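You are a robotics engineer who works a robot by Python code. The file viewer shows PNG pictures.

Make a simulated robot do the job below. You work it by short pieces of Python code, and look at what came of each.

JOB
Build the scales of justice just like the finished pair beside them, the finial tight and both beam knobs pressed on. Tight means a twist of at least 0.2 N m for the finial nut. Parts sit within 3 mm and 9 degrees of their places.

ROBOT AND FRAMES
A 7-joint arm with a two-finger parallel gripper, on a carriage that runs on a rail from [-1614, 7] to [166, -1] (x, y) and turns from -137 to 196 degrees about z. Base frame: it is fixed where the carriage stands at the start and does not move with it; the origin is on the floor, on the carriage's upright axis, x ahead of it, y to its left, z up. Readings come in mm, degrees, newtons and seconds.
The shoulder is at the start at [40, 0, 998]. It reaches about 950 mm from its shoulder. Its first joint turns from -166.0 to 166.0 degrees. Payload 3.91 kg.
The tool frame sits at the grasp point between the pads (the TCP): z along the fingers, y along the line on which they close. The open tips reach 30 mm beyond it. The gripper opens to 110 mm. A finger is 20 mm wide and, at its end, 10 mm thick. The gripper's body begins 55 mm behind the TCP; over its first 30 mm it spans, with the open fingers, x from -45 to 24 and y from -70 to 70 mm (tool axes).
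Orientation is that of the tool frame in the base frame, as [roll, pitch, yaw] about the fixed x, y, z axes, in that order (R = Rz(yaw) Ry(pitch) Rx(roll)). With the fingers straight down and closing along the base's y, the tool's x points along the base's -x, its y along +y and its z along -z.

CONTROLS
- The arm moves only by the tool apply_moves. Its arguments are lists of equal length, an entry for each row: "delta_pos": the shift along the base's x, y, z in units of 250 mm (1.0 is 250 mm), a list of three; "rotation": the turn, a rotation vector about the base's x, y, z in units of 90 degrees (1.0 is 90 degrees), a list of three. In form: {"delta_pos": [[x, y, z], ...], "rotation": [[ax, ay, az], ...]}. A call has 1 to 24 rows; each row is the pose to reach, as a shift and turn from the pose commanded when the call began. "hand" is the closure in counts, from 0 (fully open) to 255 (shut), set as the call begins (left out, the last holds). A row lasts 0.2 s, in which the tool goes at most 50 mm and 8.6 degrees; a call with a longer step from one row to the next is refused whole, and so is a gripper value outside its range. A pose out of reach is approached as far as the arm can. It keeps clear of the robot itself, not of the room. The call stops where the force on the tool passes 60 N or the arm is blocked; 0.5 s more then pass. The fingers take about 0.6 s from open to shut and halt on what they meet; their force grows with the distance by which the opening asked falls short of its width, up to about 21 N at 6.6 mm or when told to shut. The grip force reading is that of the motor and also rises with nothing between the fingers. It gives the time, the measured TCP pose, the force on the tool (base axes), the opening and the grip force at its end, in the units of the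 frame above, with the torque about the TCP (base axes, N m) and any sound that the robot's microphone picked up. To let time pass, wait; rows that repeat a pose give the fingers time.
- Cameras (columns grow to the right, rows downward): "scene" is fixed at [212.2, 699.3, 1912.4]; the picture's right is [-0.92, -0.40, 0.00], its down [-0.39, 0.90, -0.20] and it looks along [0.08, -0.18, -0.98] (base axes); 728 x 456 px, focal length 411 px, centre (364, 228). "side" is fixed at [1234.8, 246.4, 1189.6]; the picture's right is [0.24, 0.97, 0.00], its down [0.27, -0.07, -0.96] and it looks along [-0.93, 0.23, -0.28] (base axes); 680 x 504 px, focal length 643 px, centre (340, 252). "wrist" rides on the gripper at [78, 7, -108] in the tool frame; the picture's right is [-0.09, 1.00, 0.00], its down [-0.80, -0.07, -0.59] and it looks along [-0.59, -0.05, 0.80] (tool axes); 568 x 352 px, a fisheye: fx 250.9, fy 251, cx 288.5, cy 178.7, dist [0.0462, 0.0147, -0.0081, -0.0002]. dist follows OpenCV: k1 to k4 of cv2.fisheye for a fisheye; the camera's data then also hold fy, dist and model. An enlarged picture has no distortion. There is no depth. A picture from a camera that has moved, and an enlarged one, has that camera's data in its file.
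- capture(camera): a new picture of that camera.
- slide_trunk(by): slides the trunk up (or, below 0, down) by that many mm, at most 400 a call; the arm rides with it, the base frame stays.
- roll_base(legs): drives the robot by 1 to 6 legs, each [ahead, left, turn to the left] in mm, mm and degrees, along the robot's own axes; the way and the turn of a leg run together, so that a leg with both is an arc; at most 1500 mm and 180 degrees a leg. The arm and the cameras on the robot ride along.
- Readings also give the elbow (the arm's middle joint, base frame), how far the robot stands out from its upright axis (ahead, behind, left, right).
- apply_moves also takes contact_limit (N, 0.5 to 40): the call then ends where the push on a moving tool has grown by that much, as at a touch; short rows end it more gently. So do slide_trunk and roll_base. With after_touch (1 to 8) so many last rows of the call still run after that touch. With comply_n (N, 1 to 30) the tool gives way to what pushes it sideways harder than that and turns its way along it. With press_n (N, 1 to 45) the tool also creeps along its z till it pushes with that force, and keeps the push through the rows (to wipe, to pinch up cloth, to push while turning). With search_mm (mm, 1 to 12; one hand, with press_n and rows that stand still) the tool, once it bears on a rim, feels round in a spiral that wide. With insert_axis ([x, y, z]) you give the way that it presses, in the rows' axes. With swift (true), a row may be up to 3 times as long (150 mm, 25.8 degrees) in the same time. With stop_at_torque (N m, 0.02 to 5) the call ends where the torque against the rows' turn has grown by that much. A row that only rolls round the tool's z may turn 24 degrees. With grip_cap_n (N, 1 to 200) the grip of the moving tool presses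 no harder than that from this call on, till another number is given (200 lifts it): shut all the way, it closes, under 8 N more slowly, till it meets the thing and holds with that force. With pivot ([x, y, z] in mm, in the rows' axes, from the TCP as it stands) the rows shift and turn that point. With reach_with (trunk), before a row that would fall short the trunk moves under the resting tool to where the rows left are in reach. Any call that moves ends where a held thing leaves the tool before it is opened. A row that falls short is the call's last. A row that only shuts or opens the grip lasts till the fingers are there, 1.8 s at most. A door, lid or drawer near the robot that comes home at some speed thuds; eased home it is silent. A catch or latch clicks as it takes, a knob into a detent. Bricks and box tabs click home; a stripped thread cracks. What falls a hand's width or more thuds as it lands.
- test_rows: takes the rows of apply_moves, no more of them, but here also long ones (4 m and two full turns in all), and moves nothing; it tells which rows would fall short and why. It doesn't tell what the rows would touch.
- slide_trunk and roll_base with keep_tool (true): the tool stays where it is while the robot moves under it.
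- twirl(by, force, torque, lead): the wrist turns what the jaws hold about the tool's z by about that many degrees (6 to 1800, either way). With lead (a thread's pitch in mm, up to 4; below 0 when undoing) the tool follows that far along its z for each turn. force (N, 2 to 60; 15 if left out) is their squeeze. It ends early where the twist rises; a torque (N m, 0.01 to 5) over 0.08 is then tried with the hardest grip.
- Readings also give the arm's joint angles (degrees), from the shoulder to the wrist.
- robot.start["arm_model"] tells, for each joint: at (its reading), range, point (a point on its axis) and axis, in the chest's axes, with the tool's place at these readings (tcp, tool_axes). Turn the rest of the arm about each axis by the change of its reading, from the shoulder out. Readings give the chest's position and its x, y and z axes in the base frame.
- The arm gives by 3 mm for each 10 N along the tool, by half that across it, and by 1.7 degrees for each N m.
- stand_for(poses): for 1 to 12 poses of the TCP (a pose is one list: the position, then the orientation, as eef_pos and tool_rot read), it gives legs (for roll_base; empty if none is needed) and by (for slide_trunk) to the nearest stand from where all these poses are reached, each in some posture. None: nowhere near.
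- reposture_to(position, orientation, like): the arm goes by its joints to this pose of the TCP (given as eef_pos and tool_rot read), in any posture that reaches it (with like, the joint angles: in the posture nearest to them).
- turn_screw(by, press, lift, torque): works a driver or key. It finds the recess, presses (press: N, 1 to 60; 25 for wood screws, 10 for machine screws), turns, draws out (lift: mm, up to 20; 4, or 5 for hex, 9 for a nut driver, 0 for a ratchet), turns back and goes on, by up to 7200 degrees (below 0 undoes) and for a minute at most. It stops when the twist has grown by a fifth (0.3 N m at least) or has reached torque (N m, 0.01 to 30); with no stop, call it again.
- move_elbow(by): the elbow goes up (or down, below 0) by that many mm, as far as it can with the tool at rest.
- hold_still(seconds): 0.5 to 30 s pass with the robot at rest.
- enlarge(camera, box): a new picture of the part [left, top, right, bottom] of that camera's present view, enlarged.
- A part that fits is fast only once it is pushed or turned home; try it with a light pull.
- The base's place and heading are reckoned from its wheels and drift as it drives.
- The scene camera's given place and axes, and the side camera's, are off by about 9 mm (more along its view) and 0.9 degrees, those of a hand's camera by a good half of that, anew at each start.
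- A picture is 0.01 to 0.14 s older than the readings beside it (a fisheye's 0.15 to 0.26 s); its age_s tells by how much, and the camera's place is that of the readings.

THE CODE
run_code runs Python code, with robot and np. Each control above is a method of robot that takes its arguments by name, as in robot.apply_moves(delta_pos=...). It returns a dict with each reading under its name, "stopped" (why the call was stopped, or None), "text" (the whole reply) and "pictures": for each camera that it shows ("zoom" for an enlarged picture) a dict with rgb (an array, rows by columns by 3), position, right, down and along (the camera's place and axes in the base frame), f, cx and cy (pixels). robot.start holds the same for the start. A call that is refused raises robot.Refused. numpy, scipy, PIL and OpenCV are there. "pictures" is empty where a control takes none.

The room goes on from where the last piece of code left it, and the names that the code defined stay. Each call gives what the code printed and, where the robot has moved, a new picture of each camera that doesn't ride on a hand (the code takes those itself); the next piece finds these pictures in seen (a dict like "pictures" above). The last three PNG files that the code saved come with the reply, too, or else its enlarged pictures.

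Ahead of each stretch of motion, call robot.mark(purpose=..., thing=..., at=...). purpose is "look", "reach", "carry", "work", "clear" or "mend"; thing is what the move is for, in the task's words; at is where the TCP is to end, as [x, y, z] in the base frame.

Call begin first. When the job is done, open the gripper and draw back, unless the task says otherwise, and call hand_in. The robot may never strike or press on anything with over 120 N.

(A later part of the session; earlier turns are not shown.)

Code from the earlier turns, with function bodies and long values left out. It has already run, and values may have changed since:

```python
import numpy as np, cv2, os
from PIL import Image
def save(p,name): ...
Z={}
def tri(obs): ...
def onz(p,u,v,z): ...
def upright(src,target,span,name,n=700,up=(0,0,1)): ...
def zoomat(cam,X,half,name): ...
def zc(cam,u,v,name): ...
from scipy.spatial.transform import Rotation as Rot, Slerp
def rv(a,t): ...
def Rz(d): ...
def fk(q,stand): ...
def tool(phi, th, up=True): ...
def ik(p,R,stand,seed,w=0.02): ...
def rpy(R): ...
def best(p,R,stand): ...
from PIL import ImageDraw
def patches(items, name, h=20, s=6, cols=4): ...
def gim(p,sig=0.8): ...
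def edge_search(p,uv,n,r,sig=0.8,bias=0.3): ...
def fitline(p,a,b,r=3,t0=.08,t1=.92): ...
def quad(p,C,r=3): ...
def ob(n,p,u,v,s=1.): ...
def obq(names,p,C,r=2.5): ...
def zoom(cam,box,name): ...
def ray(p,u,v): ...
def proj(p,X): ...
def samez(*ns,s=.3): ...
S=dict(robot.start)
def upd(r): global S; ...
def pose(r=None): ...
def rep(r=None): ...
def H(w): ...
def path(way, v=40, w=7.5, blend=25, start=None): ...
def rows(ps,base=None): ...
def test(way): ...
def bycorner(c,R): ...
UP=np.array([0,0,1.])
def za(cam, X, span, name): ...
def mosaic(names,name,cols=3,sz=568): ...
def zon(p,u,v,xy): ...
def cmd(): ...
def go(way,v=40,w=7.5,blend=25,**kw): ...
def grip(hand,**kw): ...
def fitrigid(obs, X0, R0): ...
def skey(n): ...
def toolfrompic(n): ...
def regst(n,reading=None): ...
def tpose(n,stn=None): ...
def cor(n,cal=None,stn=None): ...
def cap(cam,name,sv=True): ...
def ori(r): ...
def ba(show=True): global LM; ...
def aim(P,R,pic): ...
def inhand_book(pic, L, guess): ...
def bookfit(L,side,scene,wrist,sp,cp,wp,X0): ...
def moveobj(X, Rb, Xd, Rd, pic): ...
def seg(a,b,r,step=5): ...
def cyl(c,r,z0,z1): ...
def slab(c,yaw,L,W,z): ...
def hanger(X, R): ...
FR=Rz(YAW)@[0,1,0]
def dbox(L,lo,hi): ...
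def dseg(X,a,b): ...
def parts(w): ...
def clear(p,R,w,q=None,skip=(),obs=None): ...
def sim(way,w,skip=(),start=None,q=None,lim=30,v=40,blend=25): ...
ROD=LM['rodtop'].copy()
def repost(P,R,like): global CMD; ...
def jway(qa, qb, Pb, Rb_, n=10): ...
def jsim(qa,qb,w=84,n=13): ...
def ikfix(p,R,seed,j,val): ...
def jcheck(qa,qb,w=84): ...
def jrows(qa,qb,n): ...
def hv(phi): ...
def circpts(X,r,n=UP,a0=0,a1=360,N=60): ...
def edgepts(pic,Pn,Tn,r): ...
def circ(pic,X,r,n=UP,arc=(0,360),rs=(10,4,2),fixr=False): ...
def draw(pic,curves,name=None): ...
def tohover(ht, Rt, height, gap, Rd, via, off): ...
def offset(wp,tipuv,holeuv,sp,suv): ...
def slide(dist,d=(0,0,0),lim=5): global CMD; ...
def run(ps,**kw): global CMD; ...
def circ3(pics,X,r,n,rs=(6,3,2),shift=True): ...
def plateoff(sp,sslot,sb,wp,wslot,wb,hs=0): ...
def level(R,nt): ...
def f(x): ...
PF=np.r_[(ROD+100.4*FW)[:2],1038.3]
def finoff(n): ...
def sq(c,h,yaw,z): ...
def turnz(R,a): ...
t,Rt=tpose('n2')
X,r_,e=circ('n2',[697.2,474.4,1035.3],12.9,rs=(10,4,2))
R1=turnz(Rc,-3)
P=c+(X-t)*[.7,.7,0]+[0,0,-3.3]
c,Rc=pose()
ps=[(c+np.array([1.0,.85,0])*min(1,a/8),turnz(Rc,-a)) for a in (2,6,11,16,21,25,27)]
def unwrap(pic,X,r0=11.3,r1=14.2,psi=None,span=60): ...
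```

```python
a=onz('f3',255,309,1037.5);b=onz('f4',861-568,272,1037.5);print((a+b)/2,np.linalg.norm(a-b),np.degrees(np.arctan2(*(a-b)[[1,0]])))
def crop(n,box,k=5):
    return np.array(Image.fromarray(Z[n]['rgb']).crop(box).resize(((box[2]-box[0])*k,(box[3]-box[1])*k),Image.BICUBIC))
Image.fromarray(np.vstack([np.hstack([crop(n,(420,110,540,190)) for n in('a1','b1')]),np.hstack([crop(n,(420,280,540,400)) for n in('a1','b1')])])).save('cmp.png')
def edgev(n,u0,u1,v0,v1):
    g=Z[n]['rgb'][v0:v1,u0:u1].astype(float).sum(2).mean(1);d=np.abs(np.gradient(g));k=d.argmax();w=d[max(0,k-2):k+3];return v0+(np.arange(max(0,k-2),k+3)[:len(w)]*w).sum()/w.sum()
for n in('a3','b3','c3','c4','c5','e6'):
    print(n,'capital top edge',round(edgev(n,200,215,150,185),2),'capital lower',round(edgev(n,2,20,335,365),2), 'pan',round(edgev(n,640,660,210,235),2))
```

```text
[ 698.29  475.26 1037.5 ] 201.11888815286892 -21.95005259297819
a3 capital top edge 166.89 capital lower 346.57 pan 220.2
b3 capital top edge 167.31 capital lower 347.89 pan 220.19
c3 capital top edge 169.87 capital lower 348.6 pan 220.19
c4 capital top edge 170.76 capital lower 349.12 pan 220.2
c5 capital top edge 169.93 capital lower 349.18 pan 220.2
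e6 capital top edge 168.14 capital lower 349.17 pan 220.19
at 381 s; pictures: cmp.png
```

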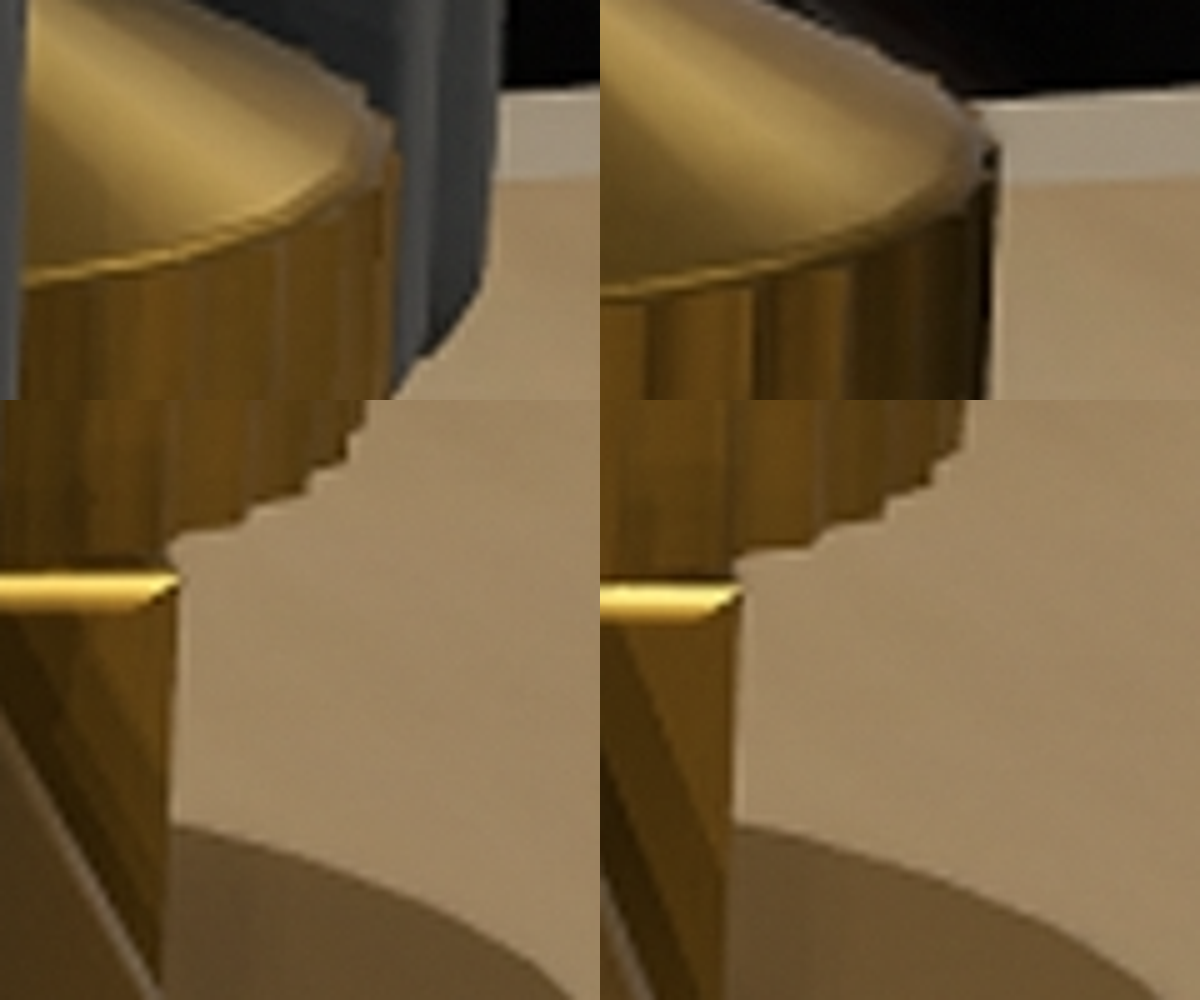

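```python
c,Rc=pose()
ps=[(c+[0,0,5],turnz(Rc,.5)),(c+[0,0,11],turnz(Rc,1)),(c+[0,0,19],turnz(Rc,1)),(c+[0,0,26],turnz(Rc,6))]+[(c+[0,0,30],turnz(Rc,a)) for a in (22,44,66,88,110,132,152,166,170)]
upd(robot.apply_moves(**rows(ps,(c,Rc)),hand=H(33)));CMD=None;rep()
za('wrist',[697.4,474.5,1036],45,'n6');za('side',[697.6,474.3,1036],60,'s5')
t,Rt=tpose('n6');X,r_,e=circ('n6',[697.2,474.4,1035.3],12.9,rs=(14,6,2));print(t,X,r_,e,'in tool',(X-t)@Rt)
```

```text
Traceback (most recent call last):
  File "code161", line 3, in <module>
    upd(robot.apply_moves(**rows(ps,(c,Rc)),hand=H(33)));CMD=None;rep()
        ~~~~~~~~~~~~~~~~~^^^^^^^^^^^^^^^^^^^^^^^^^^^^^^
Refused: row 5 steps farther than a row can; nothing moved
at 381 s; pictures: scene, side
```

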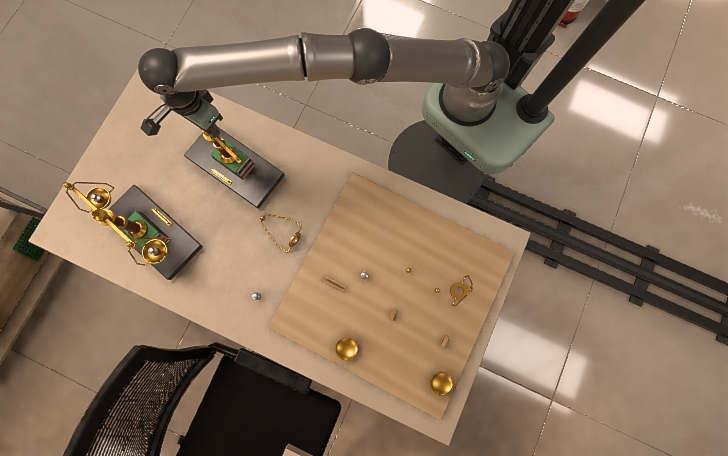

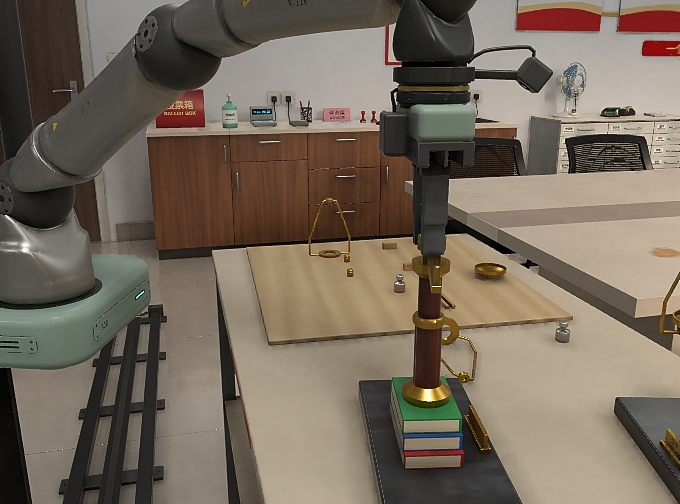

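```python
c,Rc=pose()
ps=[(c+[0,0,6],turnz(Rc,.5)),(c+[0,0,12],turnz(Rc,1)),(c+[0,0,21],turnz(Rc,2)),(c+[0,0,28],turnz(Rc,9))]+[(c+[0,0,28],turnz(Rc,a)) for a in (26,48,70,92,114,136,156,167,170)]
upd(robot.apply_moves(**rows(ps,(c,Rc)),hand=H(33)));CMD=None;rep()
za('wrist',[697.4,474.5,1036],45,'n6');za('side',[697.6,474.3,1036],60,'s5')
t,Rt=tpose('n6');X,r_,e=circ('n6',[697.2,474.4,1035.3],12.9,rs=(14,6,2));print(t,X,r_,e,'in tool',(X-t)@Rt)
```

```text
t 384.4 pos [ 697.   476.3 1063.1] rot [ 179.9    0.1 -111.2] F [0.  0.2 0.2] T [0.04, 0.01, -0.01] w 32.2 ff 0.1 q [ 29.3  52.2  -1.   33.4   0.9  94.4 -28.8] stop None
    joints allow a turn about the tool's z of: [210.0, -150.0]
[ 697.53  476.24 1062.8 ] [ 697.18  476.09 1035.3 ] 13.077491985692037 0.4045310068915713 in tool [ 0.27  0.2  27.5 ]
at 384 s; pictures: scene, side, n6.png, s5.png
```

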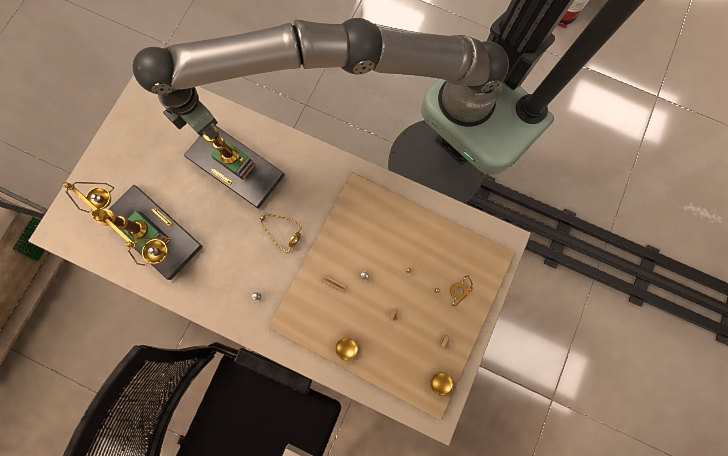

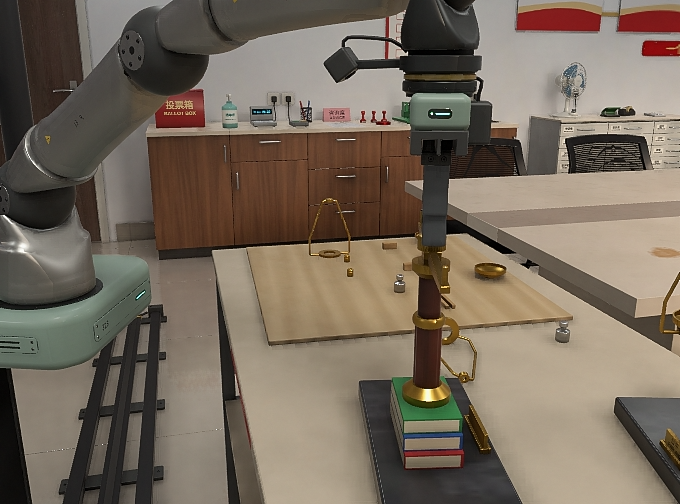

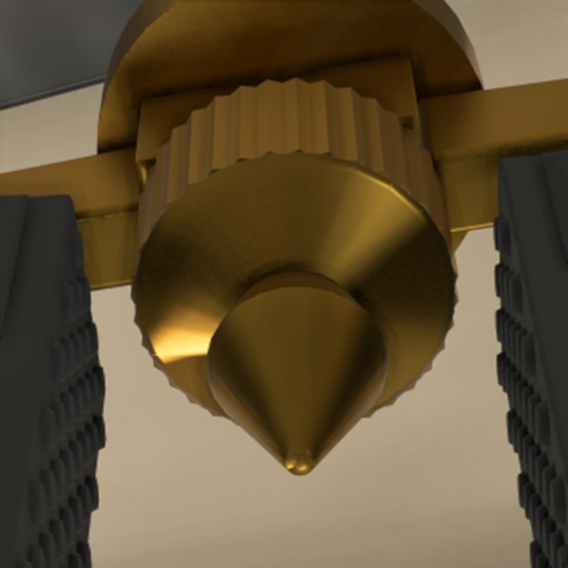

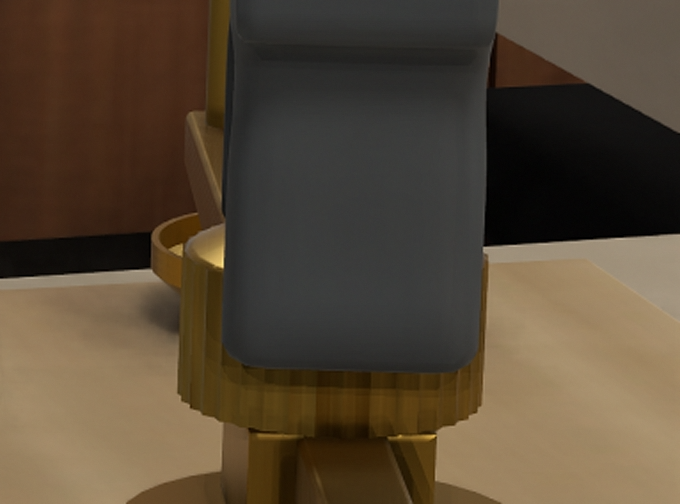

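```python
c,Rc=pose();P=c+[-.3,-.9,7]
upd(robot.apply_moves(**rows([(c+[0,-.4,4],Rc),(P,Rc)],(c,Rc))))
upd(robot.apply_moves(**rows([(c,Rc)],(c,Rc)),hand=H(17.5)));rep()
za('wrist',[697.4,474.5,1036],45,'n7');za('side',[697.6,474.3,1036],60,'s6')
t,Rt=tpose('n7');X,r_,e=circ('n7',[697.2,475,1035.3],12.9,rs=(14,6,2));print(t,X,r_,e,'in tool',(X-t)@Rt)
```

```text
t 385.7 pos [ 695.2  476.2 1070.4] rot [ 179.9    0.  -111.3] F [0.1 0.1 0.2] T [-0.01, 0.02, 0.0] w 17.2 ff 0.1 q [ 29.4  52.2  -1.   32.    0.9  95.8 -28.7] stop None
    mean force: [-0.18, 0.26, -0.3] | joints allow a turn about the tool's z of: [210.0, -150.0]
[ 696.57  475.54 1070.76] [ 697.13  476.15 1035.3 ] 13.087981778076191 0.49816901217975773 in tool [-0.82 -0.35 35.45]
at 386 s; pictures: scene, side, n7.png, s6.png
```

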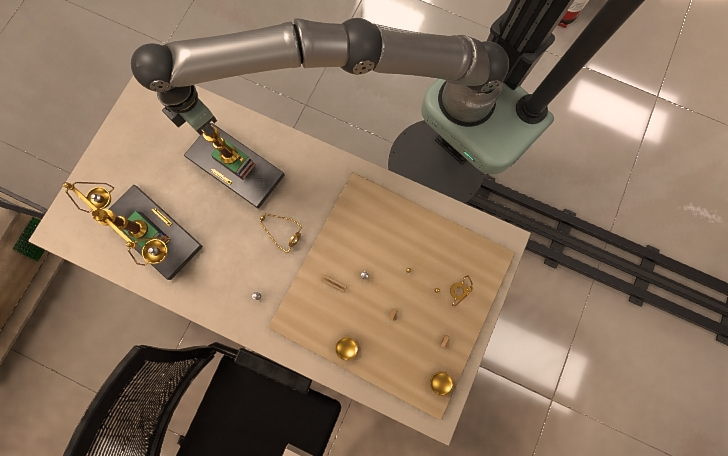

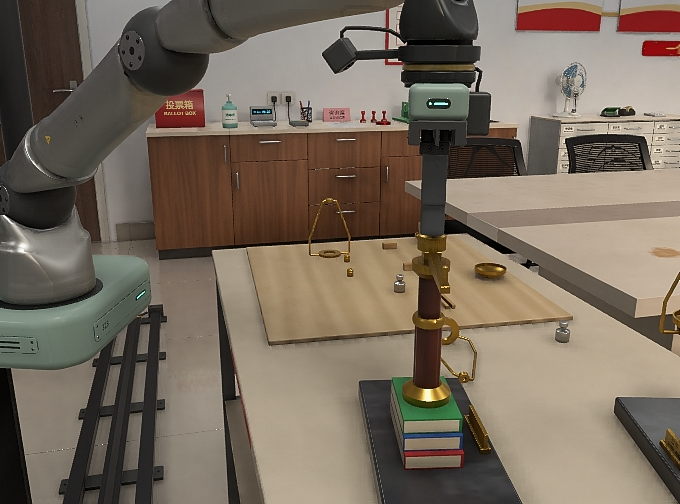

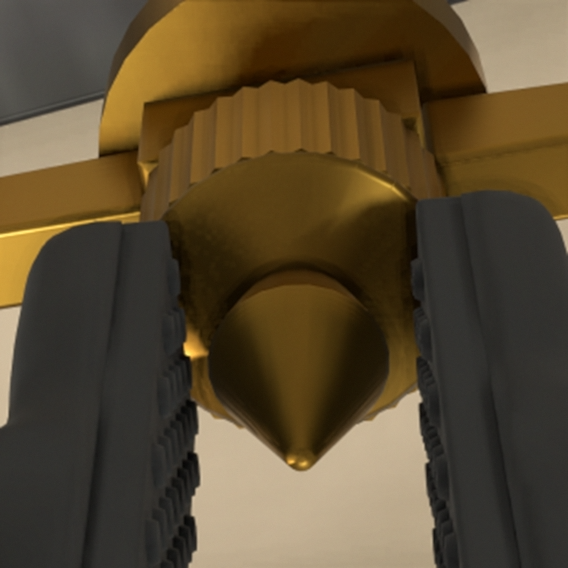

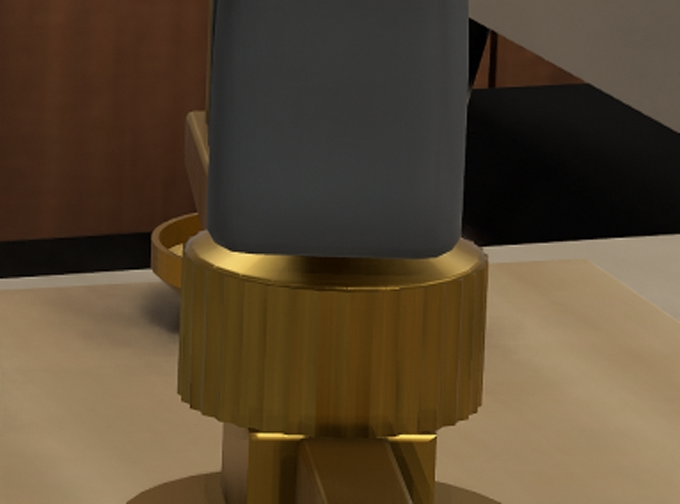

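```python
c,Rc=pose()
ps=[(c+[.2,.1,-1.5],Rc),(c+[.5,.3,-2.5],Rc)]+[(c+[.8,.6,-2.5],Rc)]*5
upd(robot.apply_moves(**rows(ps,(c,Rc)),press_n=28));rep()
za('wrist',[697.4,474.5,1036],45,'n8');za('side',[697.6,474.3,1036],60,'s7')
if S['width']<24:
    c,Rc=pose()
    upd(robot.apply_moves(**rows([(c,turnz(Rc,-a)) for a in (2,6,11,16,21,25)],(c,Rc)),press_n=28,stop_at_torque=0.42));rep()
    za('wrist',[697.4,474.5,1036],45,'n9');za('side',[697.6,474.3,1036],60,'s8')
    mosaic(['s7','s8'],'m',cols=2,sz=680);mosaic(['n8','n9'],'m2',cols=2)
    Image.fromarray(np.vstack([unwrap(p,[697.2,475.5,1035.3]) for p in('n6','n7','n8','n9')])).save('uw.png')
```

```text
t 387.3 pos [ 696.4  474.  1067.2] rot [-179.7    1.  -111.3] F [ 0.8  0.4 28.4] T [0.03, -0.02, 0.03] w 18.0 ff 0.9 q [ 29.4  51.   -1.   34.9   1.   93.1 -28.8] stop None
    mean force: [0.6, 1.27, 27.67] | joints allow a turn about the tool's z of: [210.0, -150.0]
t 389.1 pos [ 697.2  473.2 1067.3] rot [ 179.9    0.9 -135.9] F [ 0.8  0.6 28.9] T [0.02, -0.06, 0.1] w 20.2 ff 6.0 q [28.2 51.  -4.7 35.2  3.8 93.1 -5.2] stop None
    joints allow a turn about the tool's z of: [180.0, -180.0]
at 389 s; pictures: scene, side, m.png, m2.png, uw.png
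```

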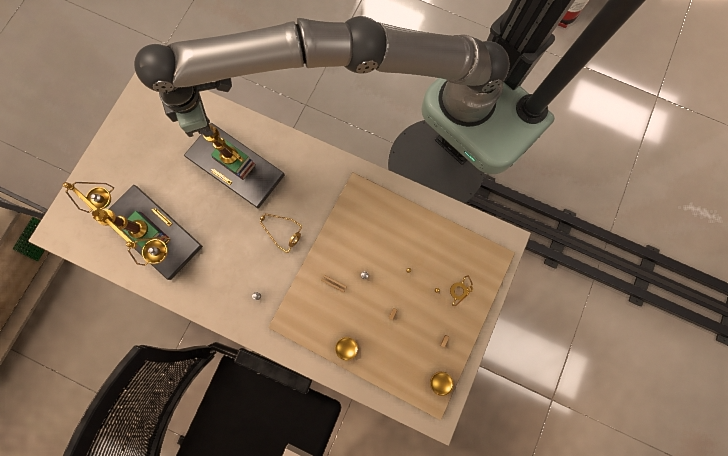

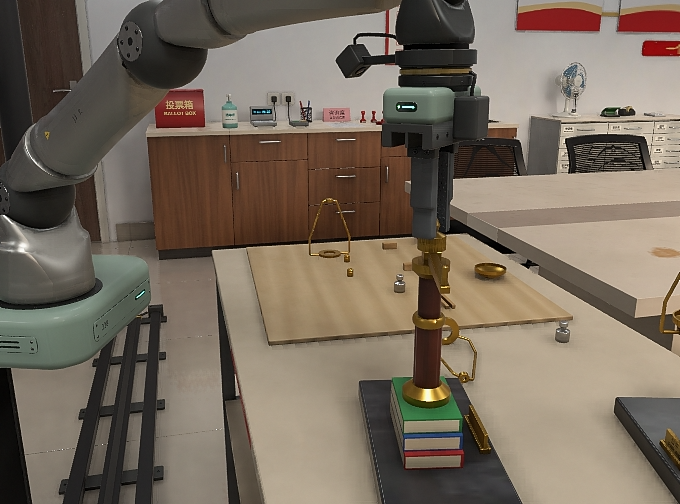

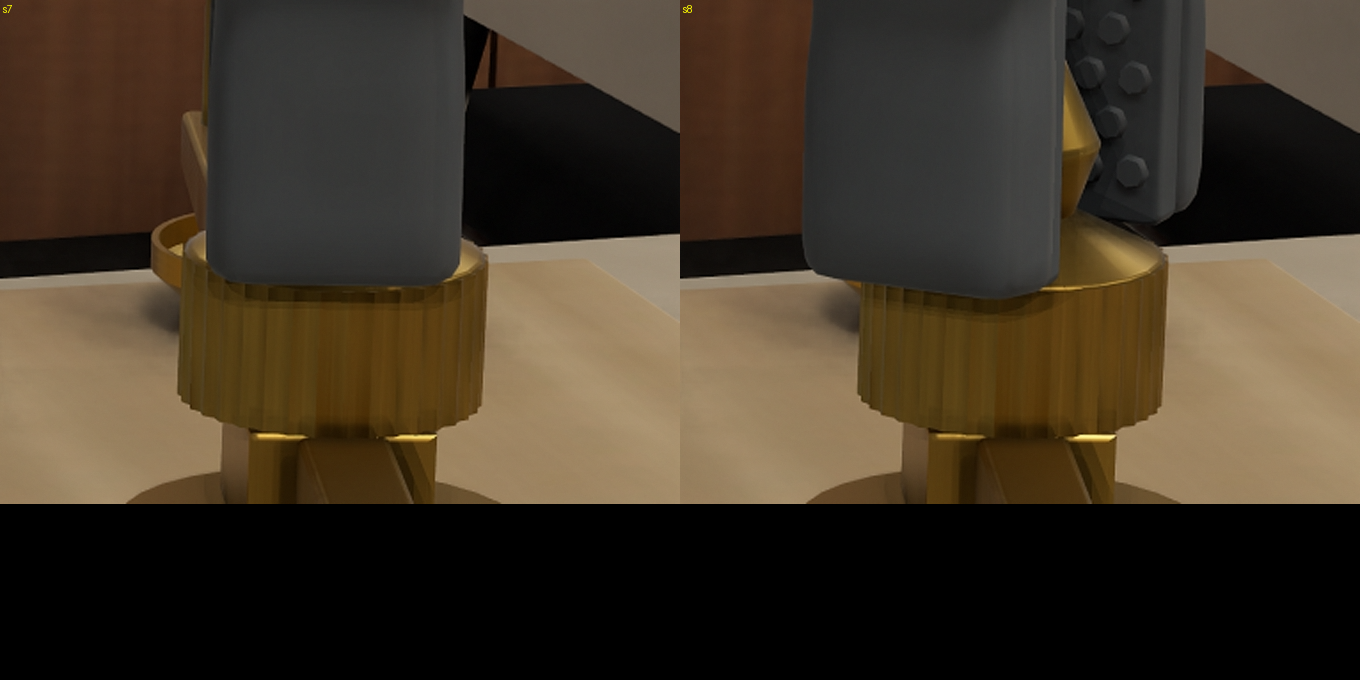

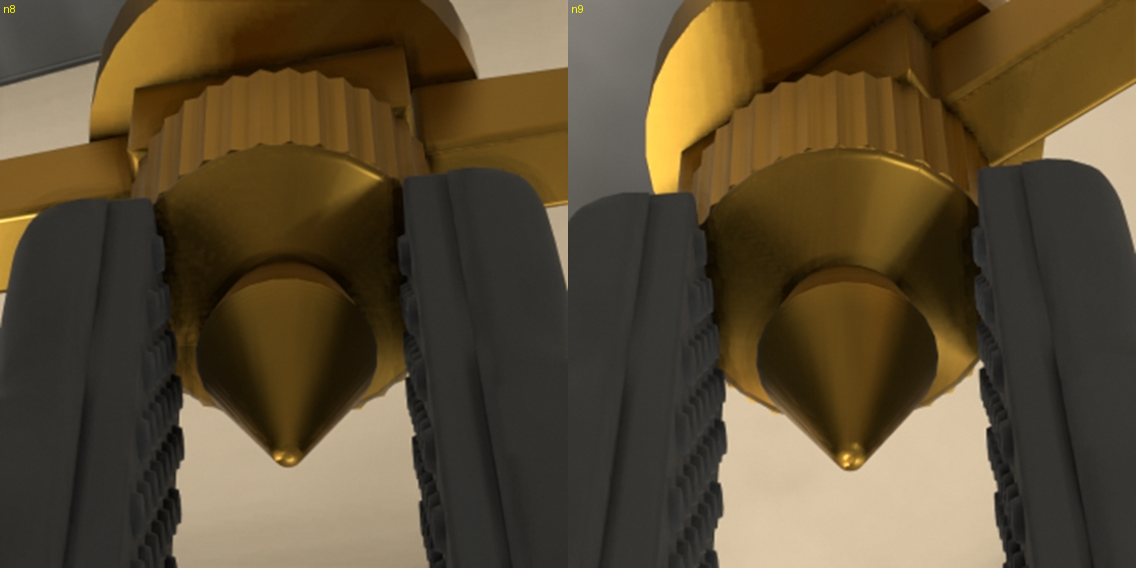

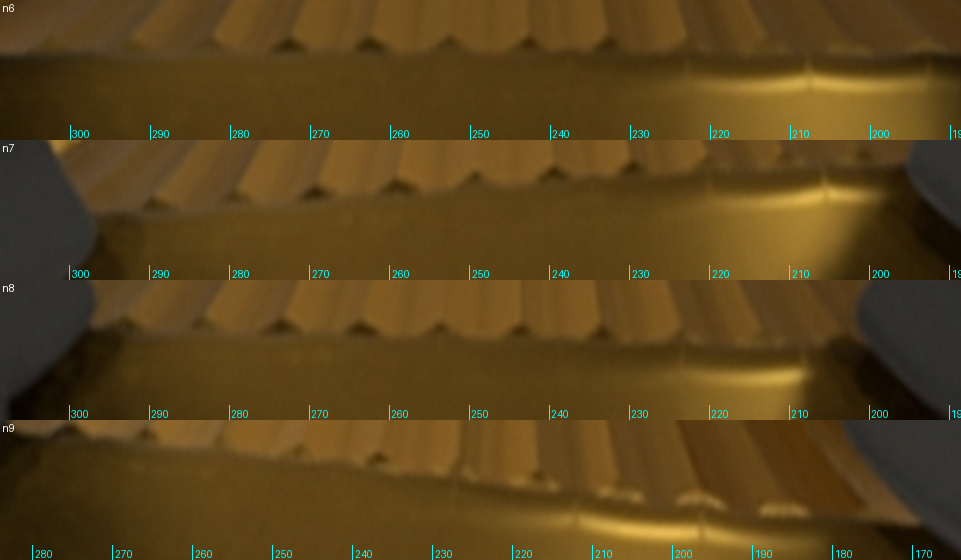

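```python
c,Rc=pose()
ps=[(c+[-.4,-.3,8],Rc),(c+[-.8,-.6,16],turnz(Rc,1)),(c+[-.8,-.6,19],turnz(Rc,8))]+[(c+[-.8,-.6,19],turnz(Rc,a)) for a in (26,46,58,62)]
upd(robot.apply_moves(**rows(ps,(c,Rc))));CMD=None;rep()
za('wrist',[697.4,474.5,1036],45,'o1');za('side',[697.6,474.3,1036],60,'s9')
t,Rt=tpose('o1');X,r_,e=circ('o1',[697.4,475.3,1035.3],12.9,rs=(14,6,2));print(t,X,r_,e,'in tool',(X-t)@Rt)
za('wrist',ROD+100*hv(-17),60,'f5');za('side',PF,50,'f6');mosaic(['o1','f5'],'m2',cols=2)
```

```text
t 390.9 pos [ 696.   473.8 1070.5] rot [179.7   0.  -74.1] F [0.6 1.1 0.6] T [-0.02, -0.02, -0.03] w 17.5 ff 0.1 q [ 30.8  52.6   3.8  31.4  -2.9  96.3 -64.8] stop None
    joints allow a turn about the tool's z of: [240.0, -110.0]
[ 696.34  474.12 1070.95] [ 697.4  475.4 1035.3] 12.888831849062646 0.5472496675448524 in tool [-0.96 -1.55 35.64]
at 391 s; pictures: scene, side, f5.png, f6.png, m2.png
```

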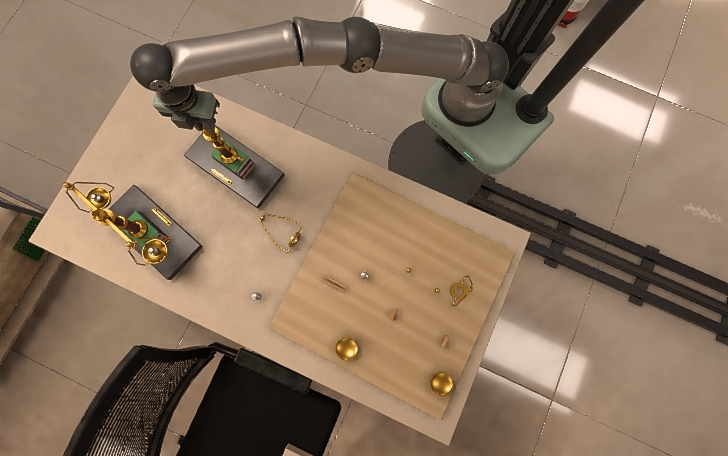

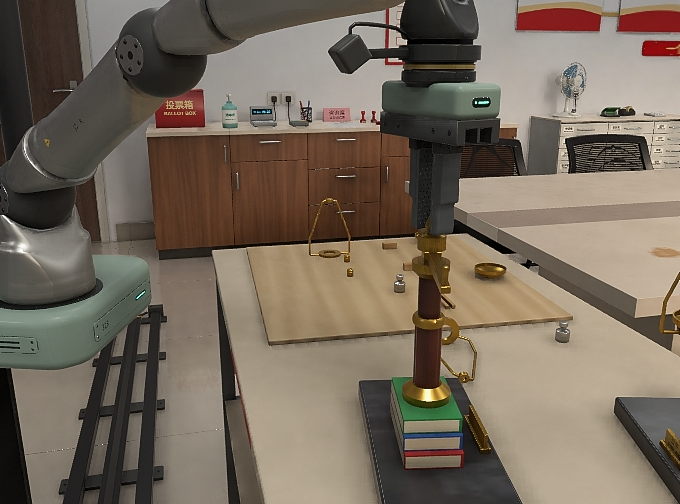

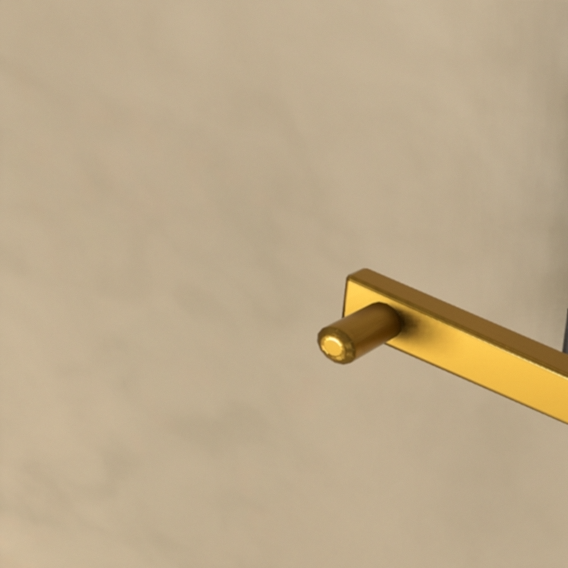

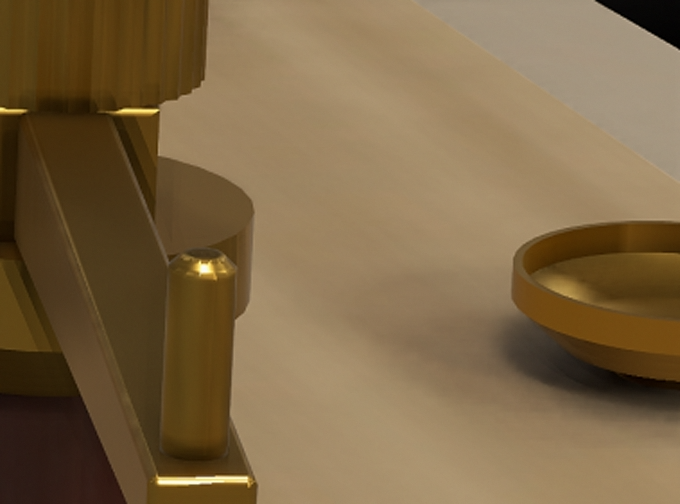

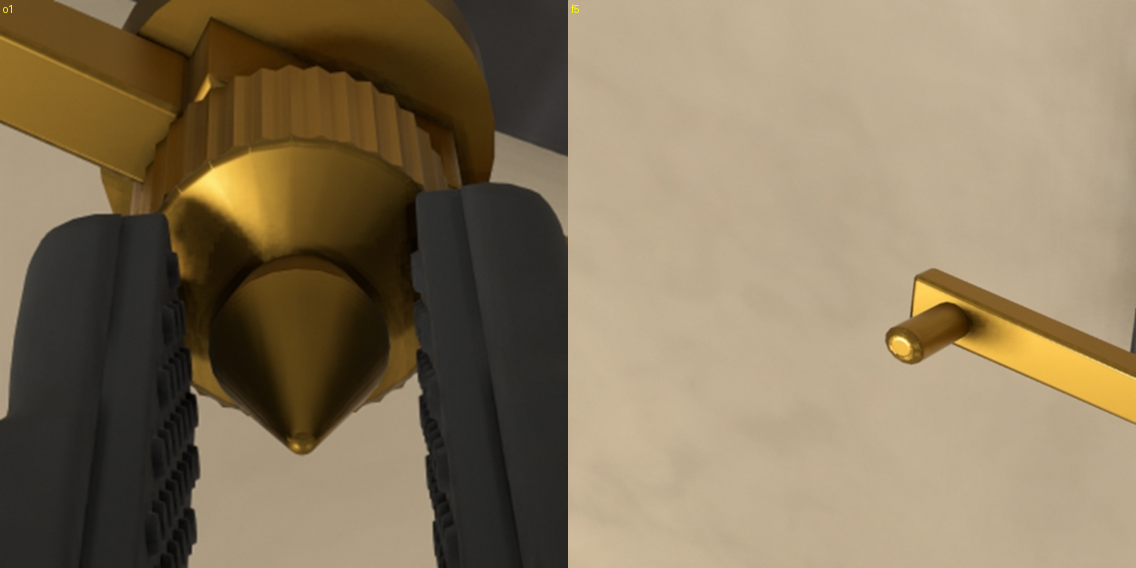

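```python
c,Rc=pose();d=(X-t)*[.8,.8,0]
Rl=Rot.from_rotvec(0.7*Rot.from_matrix(tool(285.9,0)@Rt.T).as_rotvec()).as_matrix()@Rc
ps=[(c+d*.5,Rc),(c+d+[0,0,-2],Rl),(c+d+[0,0,-9],Rl),(c+d+[0,0,-14],Rl),(c+d+[0,0,-16],Rl)]
upd(robot.apply_moves(**rows(ps,(c,Rc)),hand=H(34)));rep()
c,Rc=pose();upd(robot.apply_moves(**rows([(c,Rc)],(c,Rc)),hand=255));rep()
za('wrist',[697.4,475,1036],45,'o2')
def lean(c,R,rv_,piv=30):
    Q=Rot.from_rotvec(np.radians(rv_)).as_matrix();tip=c+R[:,2]*piv;return tip-Q@R[:,2]*piv,Q@R
c,Rc=pose();ax=hv(-43)
ps=[lean(c,Rc,-ax*a) for a in (.2,.6,1.0,1.3,1.5,1.5,1.5)]
upd(robot.apply_moves(**rows(ps,(c,Rc)),press_n=45));rep()
def loadpt():
    F=np.array(S['contact_force']);T=np.array(S['wrist_torque'])-np.cross([0,0,-.03],F);return np.array([-T[1],T[0]])/F[2]*1000
print('load point',loadpt())
za('wrist',[697.4,475,1036],45,'o3');za('side',[697.6,474.3,1028],60,'s10');mosaic(['o2','o3'],'m2',cols=2)
```

```text
t 392.5 pos [ 697.1  475.1 1055. ] rot [-179.7    0.   -74.2] F [0.8 0.3 0.4] T [-0.03, 0.03, 0.0] w 34.5 ff 0.0 q [ 30.8  51.3   3.7  36.4  -2.9  92.1 -64.6] stop None
    joints allow a turn about the tool's z of: [250.0, -110.0]
t 393.1 pos [ 696.7  475.  1054.9] rot [-179.8    0.   -74.2] F [-0.8 -0.1 -0.2] T [-0.03, 0.07, 0.0] w 24.8 ff 21.3 q [ 30.8  51.3   3.7  36.4  -2.9  92.2 -64.6] stop None
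    mean force: [-0.5, -0.4, -0.29] | joints allow a turn about the tool's z of: [250.0, -110.0]
t 394.8 pos [ 696.9  475.9 1052.5] rot [-179.9    0.   -74. ] F [ 4.9  4.7 43.5] T [0.18, 0.04, 0.01] w 24.7 ff 20.7 q [ 30.7  52.1   3.7  35.4  -3.   92.7 -64.8] stop None
    mean force: [6.36, 4.66, 44.56] | joints allow a turn about the tool's z of: [250.0, -110.0]
load point [-4.3  0.9]
at 395 s; pictures: scene, side, o3.png, s10.png, m2.png
```

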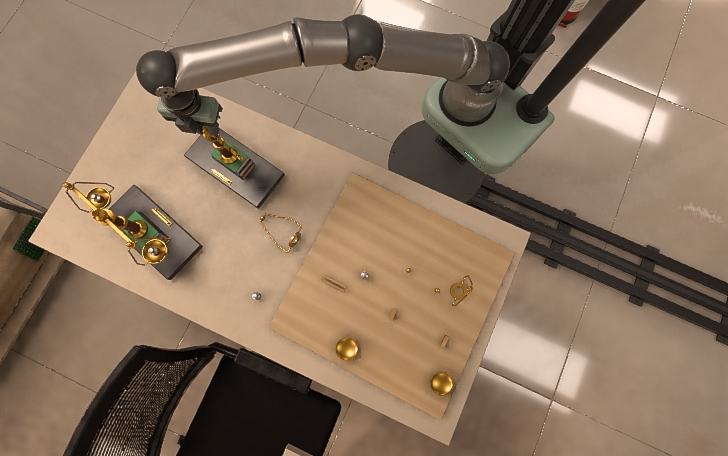

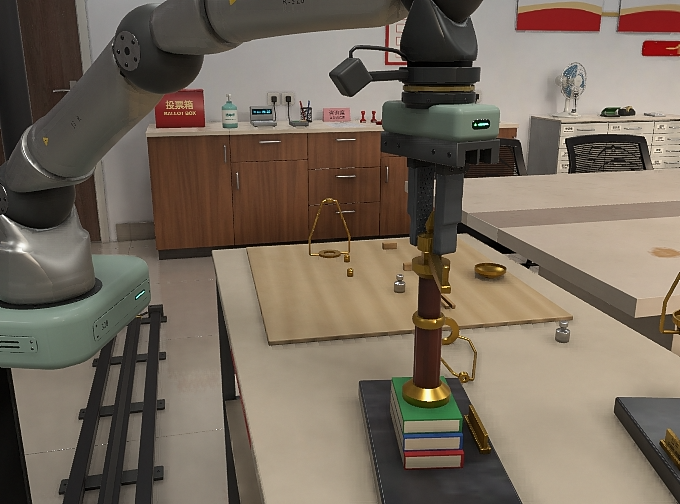

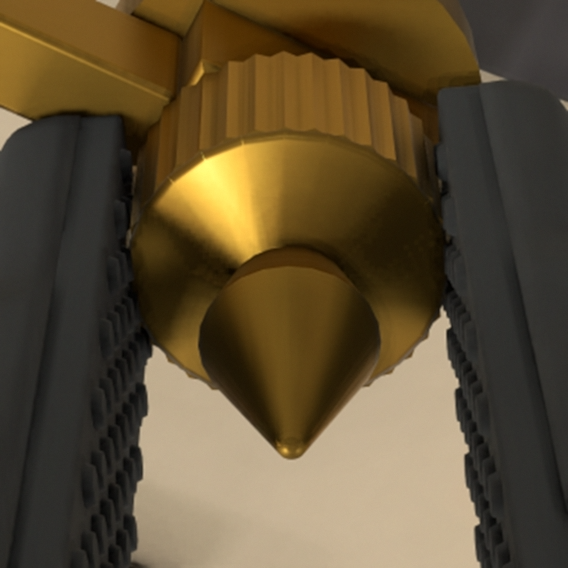

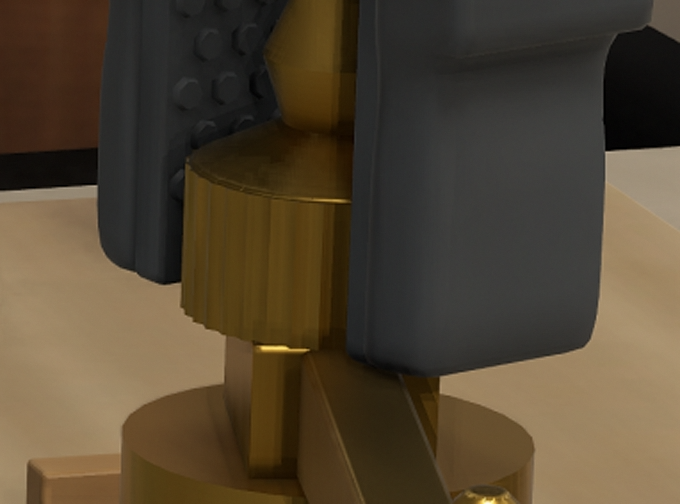

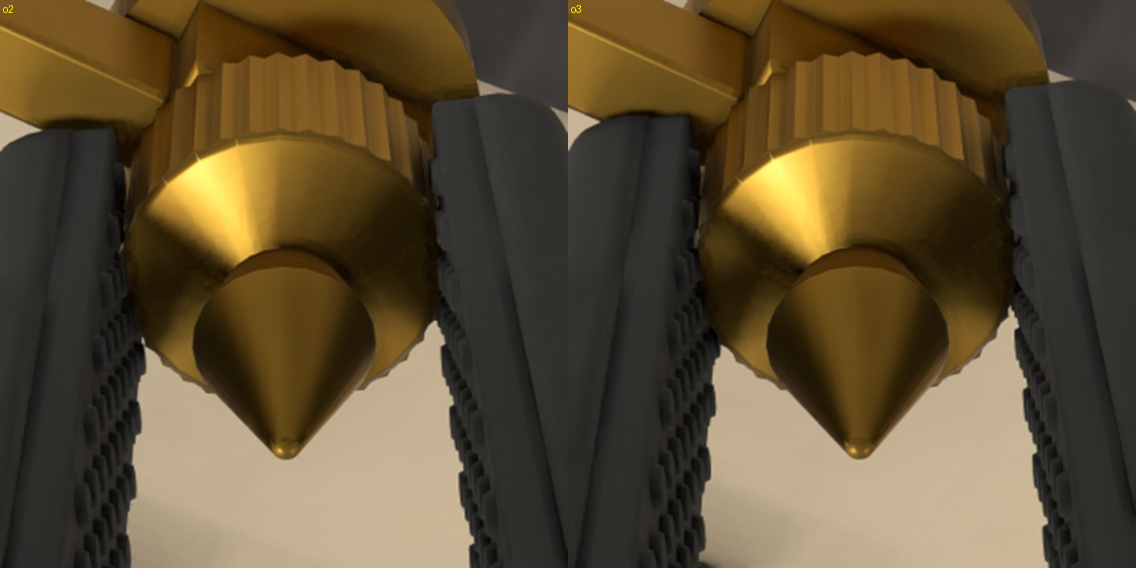

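```python
nax=Rot.from_rotvec(np.radians(-ax*1.5)).as_matrix()@UP
def tturn(angs,shift,tilt=0,stop=1.1):
    global CMD
    c,Rc=pose()
    ps=[(c+np.array(shift)*min(1,a/6),Rot.from_rotvec(np.radians(hv(73)*tilt*min(1,a/6))).as_matrix()@Rot.from_rotvec(-nax*np.radians(a)).as_matrix()@Rc) for a in angs]
    upd(robot.apply_moves(**rows(ps,(c,Rc)),press_n=45,stop_at_torque=stop));CMD=None;rep();print('load point',loadpt())
tturn((2,6,11,16,21,26,31,33),[.9,.7,0],.2)
za('wrist',[697.4,475,1036],45,'o4');za('side',PF-8*FR,50,'f7')
def unwrap(pic,X,r0=11.3,r1=14.2,span=60):
    t,Rt=tpose(pic);psi=np.degrees(np.arctan2(Rt[1,0],Rt[0,0]))
    X=np.array(X,float);X0=X.copy();best=None
    for dx in(-1,0,1):
        for dy in(-1,0,1):
            Xc,r_,e=circ(pic,X0+[dx,dy,0],12.85,rs=(8,4,2),fixr=True)
            if best is None or e<best[0]:best=(e,Xc)
    X=best[1]
    az=psi+np.linspace(span,-span,span*16+1);rr=np.linspace(r1,r0,70)
    P=X+np.stack([rr[:,None]*np.cos(np.radians(az)),rr[:,None]*np.sin(np.radians(az)),0*rr[:,None]*az],-1)
    uv=proj(pic,P.reshape(-1,3)).reshape(70,-1,2).astype(np.float32)
    im=cv2.remap(Z[pic]['rgb'],uv[...,0],uv[...,1],cv2.INTER_CUBIC)
    im=Image.fromarray(cv2.resize(im,(im.shape[1],140)));d=ImageDraw.Draw(im)
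    for a in range(-360,720,10):
        if abs(a-psi)<span:
            u=(psi+span-a)*8;d.line([u,125,u,140],fill=(0,255,255));d.text((u+2,128),str(a%360),fill=(0,255,255))
    d.text((2,2),pic,fill=(255,255,255));return np.array(im)
Image.fromarray(np.vstack([unwrap(p,[697.3,475.3,1035.3]) for p in('o2','o3','o4')])).save('uw.png');mosaic(['o3','o4'],'m2',cols=2)
```

```text
t 397.8 pos [ 697.3  475.7 1052.5] rot [ 180.    -0.1 -105.2] F [ 1.7  1.6 47. ] T [0.07, -0.03, 1.0] w 25.5 ff 20.5 q [ 29.3  52.4  -1.1  34.7   0.8  93.  -34.8] stop None
    joints allow a turn about the tool's z of: [210.0, -150.0]
load point [-0.45  0.47]
at 398 s; pictures: scene, side, f7.png, uw.png, m2.png
```

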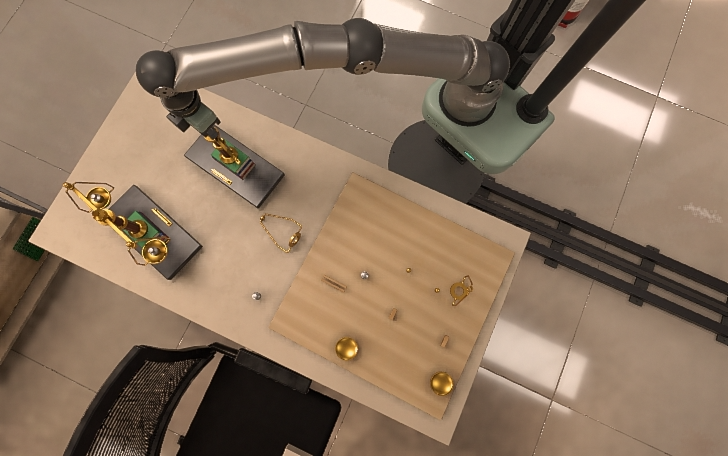

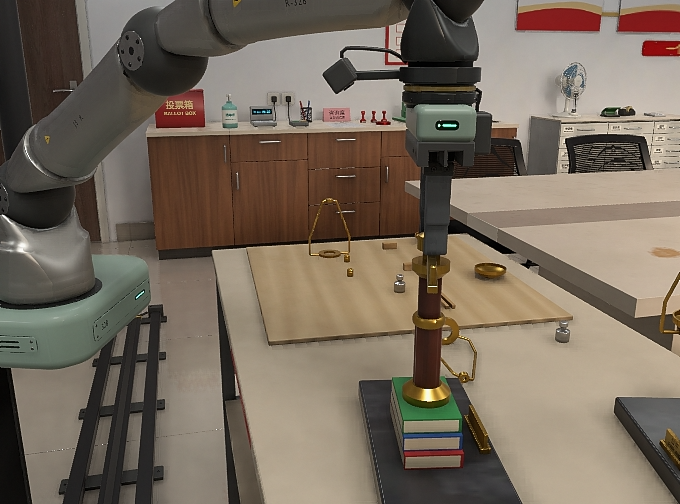

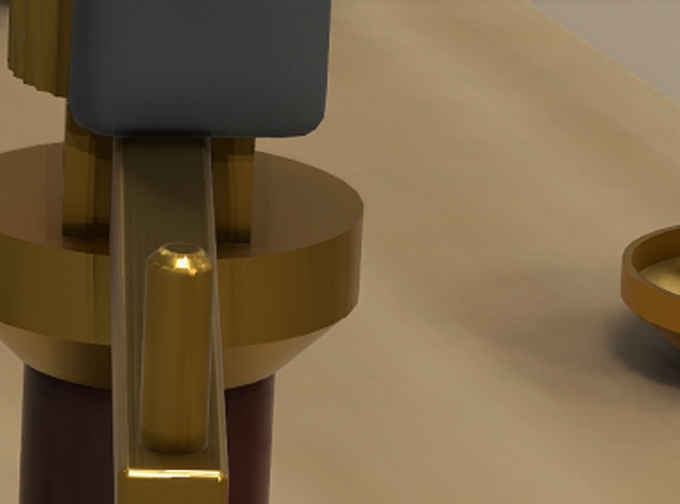

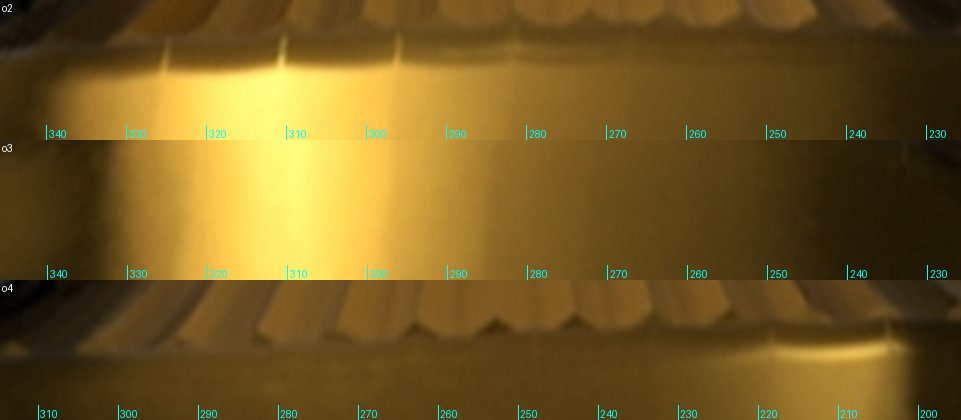

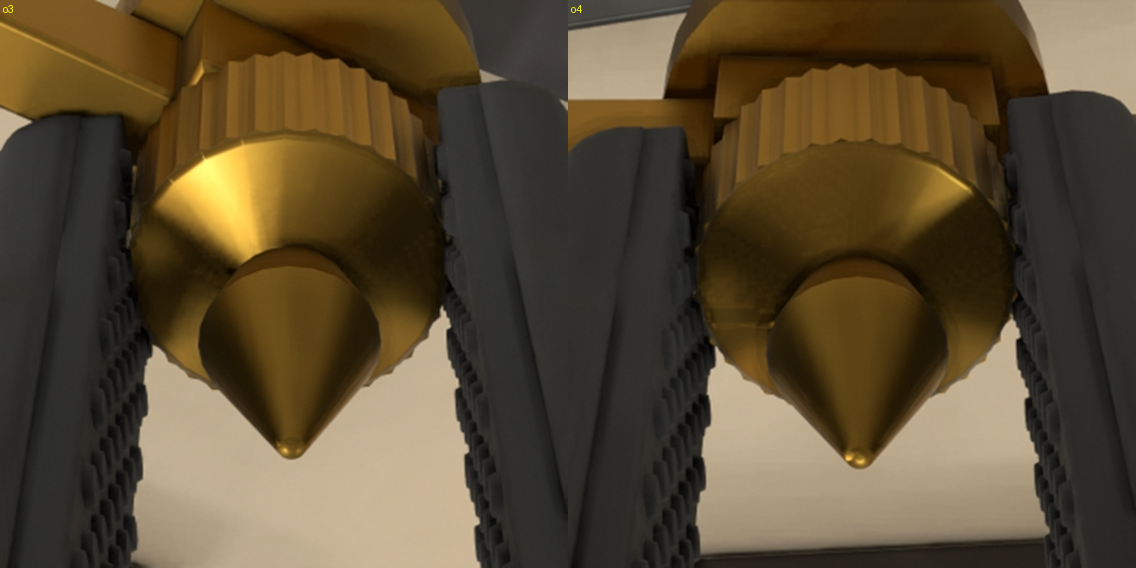

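```python
tturn((2,7,13,19,25,29,31),[.2,.2,0],0,stop=.35)
za('wrist',[697.4,475,1036],45,'o5')
c,Rc=pose();F=S['contact_force'][2];up=F*.52
ps=[]
for k in (.2,.45,.7,.9,1,1):
    p_,R_=lean(c,Rc,(ax*1.5-hv(73)*.2)*k);ps.append((p_+np.array([-1.1,-.9,up])*k,R_))
upd(robot.apply_moves(**rows(ps,(c,Rc))));CMD=None;rep()
za('wrist',[697.4,475,1036],45,'o6');za('side',PF,50,'f8');za('side',[698,474,830],200,'f9')
Image.fromarray(np.vstack([unwrap(p,[697.3,475.3,1035.3]) for p in('o4','o5','o6')])).save('uw.png');mosaic(['o5','o6'],'m2',cols=2);mosaic(['f8','f9'],'m',cols=2,sz=680)
print('capital lower',round(edgev('f8',2,20,335,365),2),round(edgev('f6',2,20,335,365),2))
```

```text
t 399.5 pos [ 698.1  475.7 1053.3] rot [ 180.     0.1 -136.4] F [ 3.9 -0.2 43.5] T [0.13, -0.03, 0.9] w 24.8 ff 21.2 q [27.8 52.7 -5.8 34.3  4.6 93.3 -4.8] stop None
    joints allow a turn about the tool's z of: [180.0, -180.0]
load point [-2.    3.13]
t 400.8 pos [ 697.7  475.3 1053.4] rot [-179.9    0.1 -137.9] F [ 5.6 -1.3  5.2] T [-0.02, 0.07, 0.31] w 24.8 ff 21.0 q [27.6 51.5 -6.  36.2  4.6 92.4 -3.5] stop None
    joints allow a turn about the tool's z of: [180.0, -180.0]
capital lower 348.7 349.16
at 401 s; pictures: scene, side, uw.png, m2.png, m.png
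```

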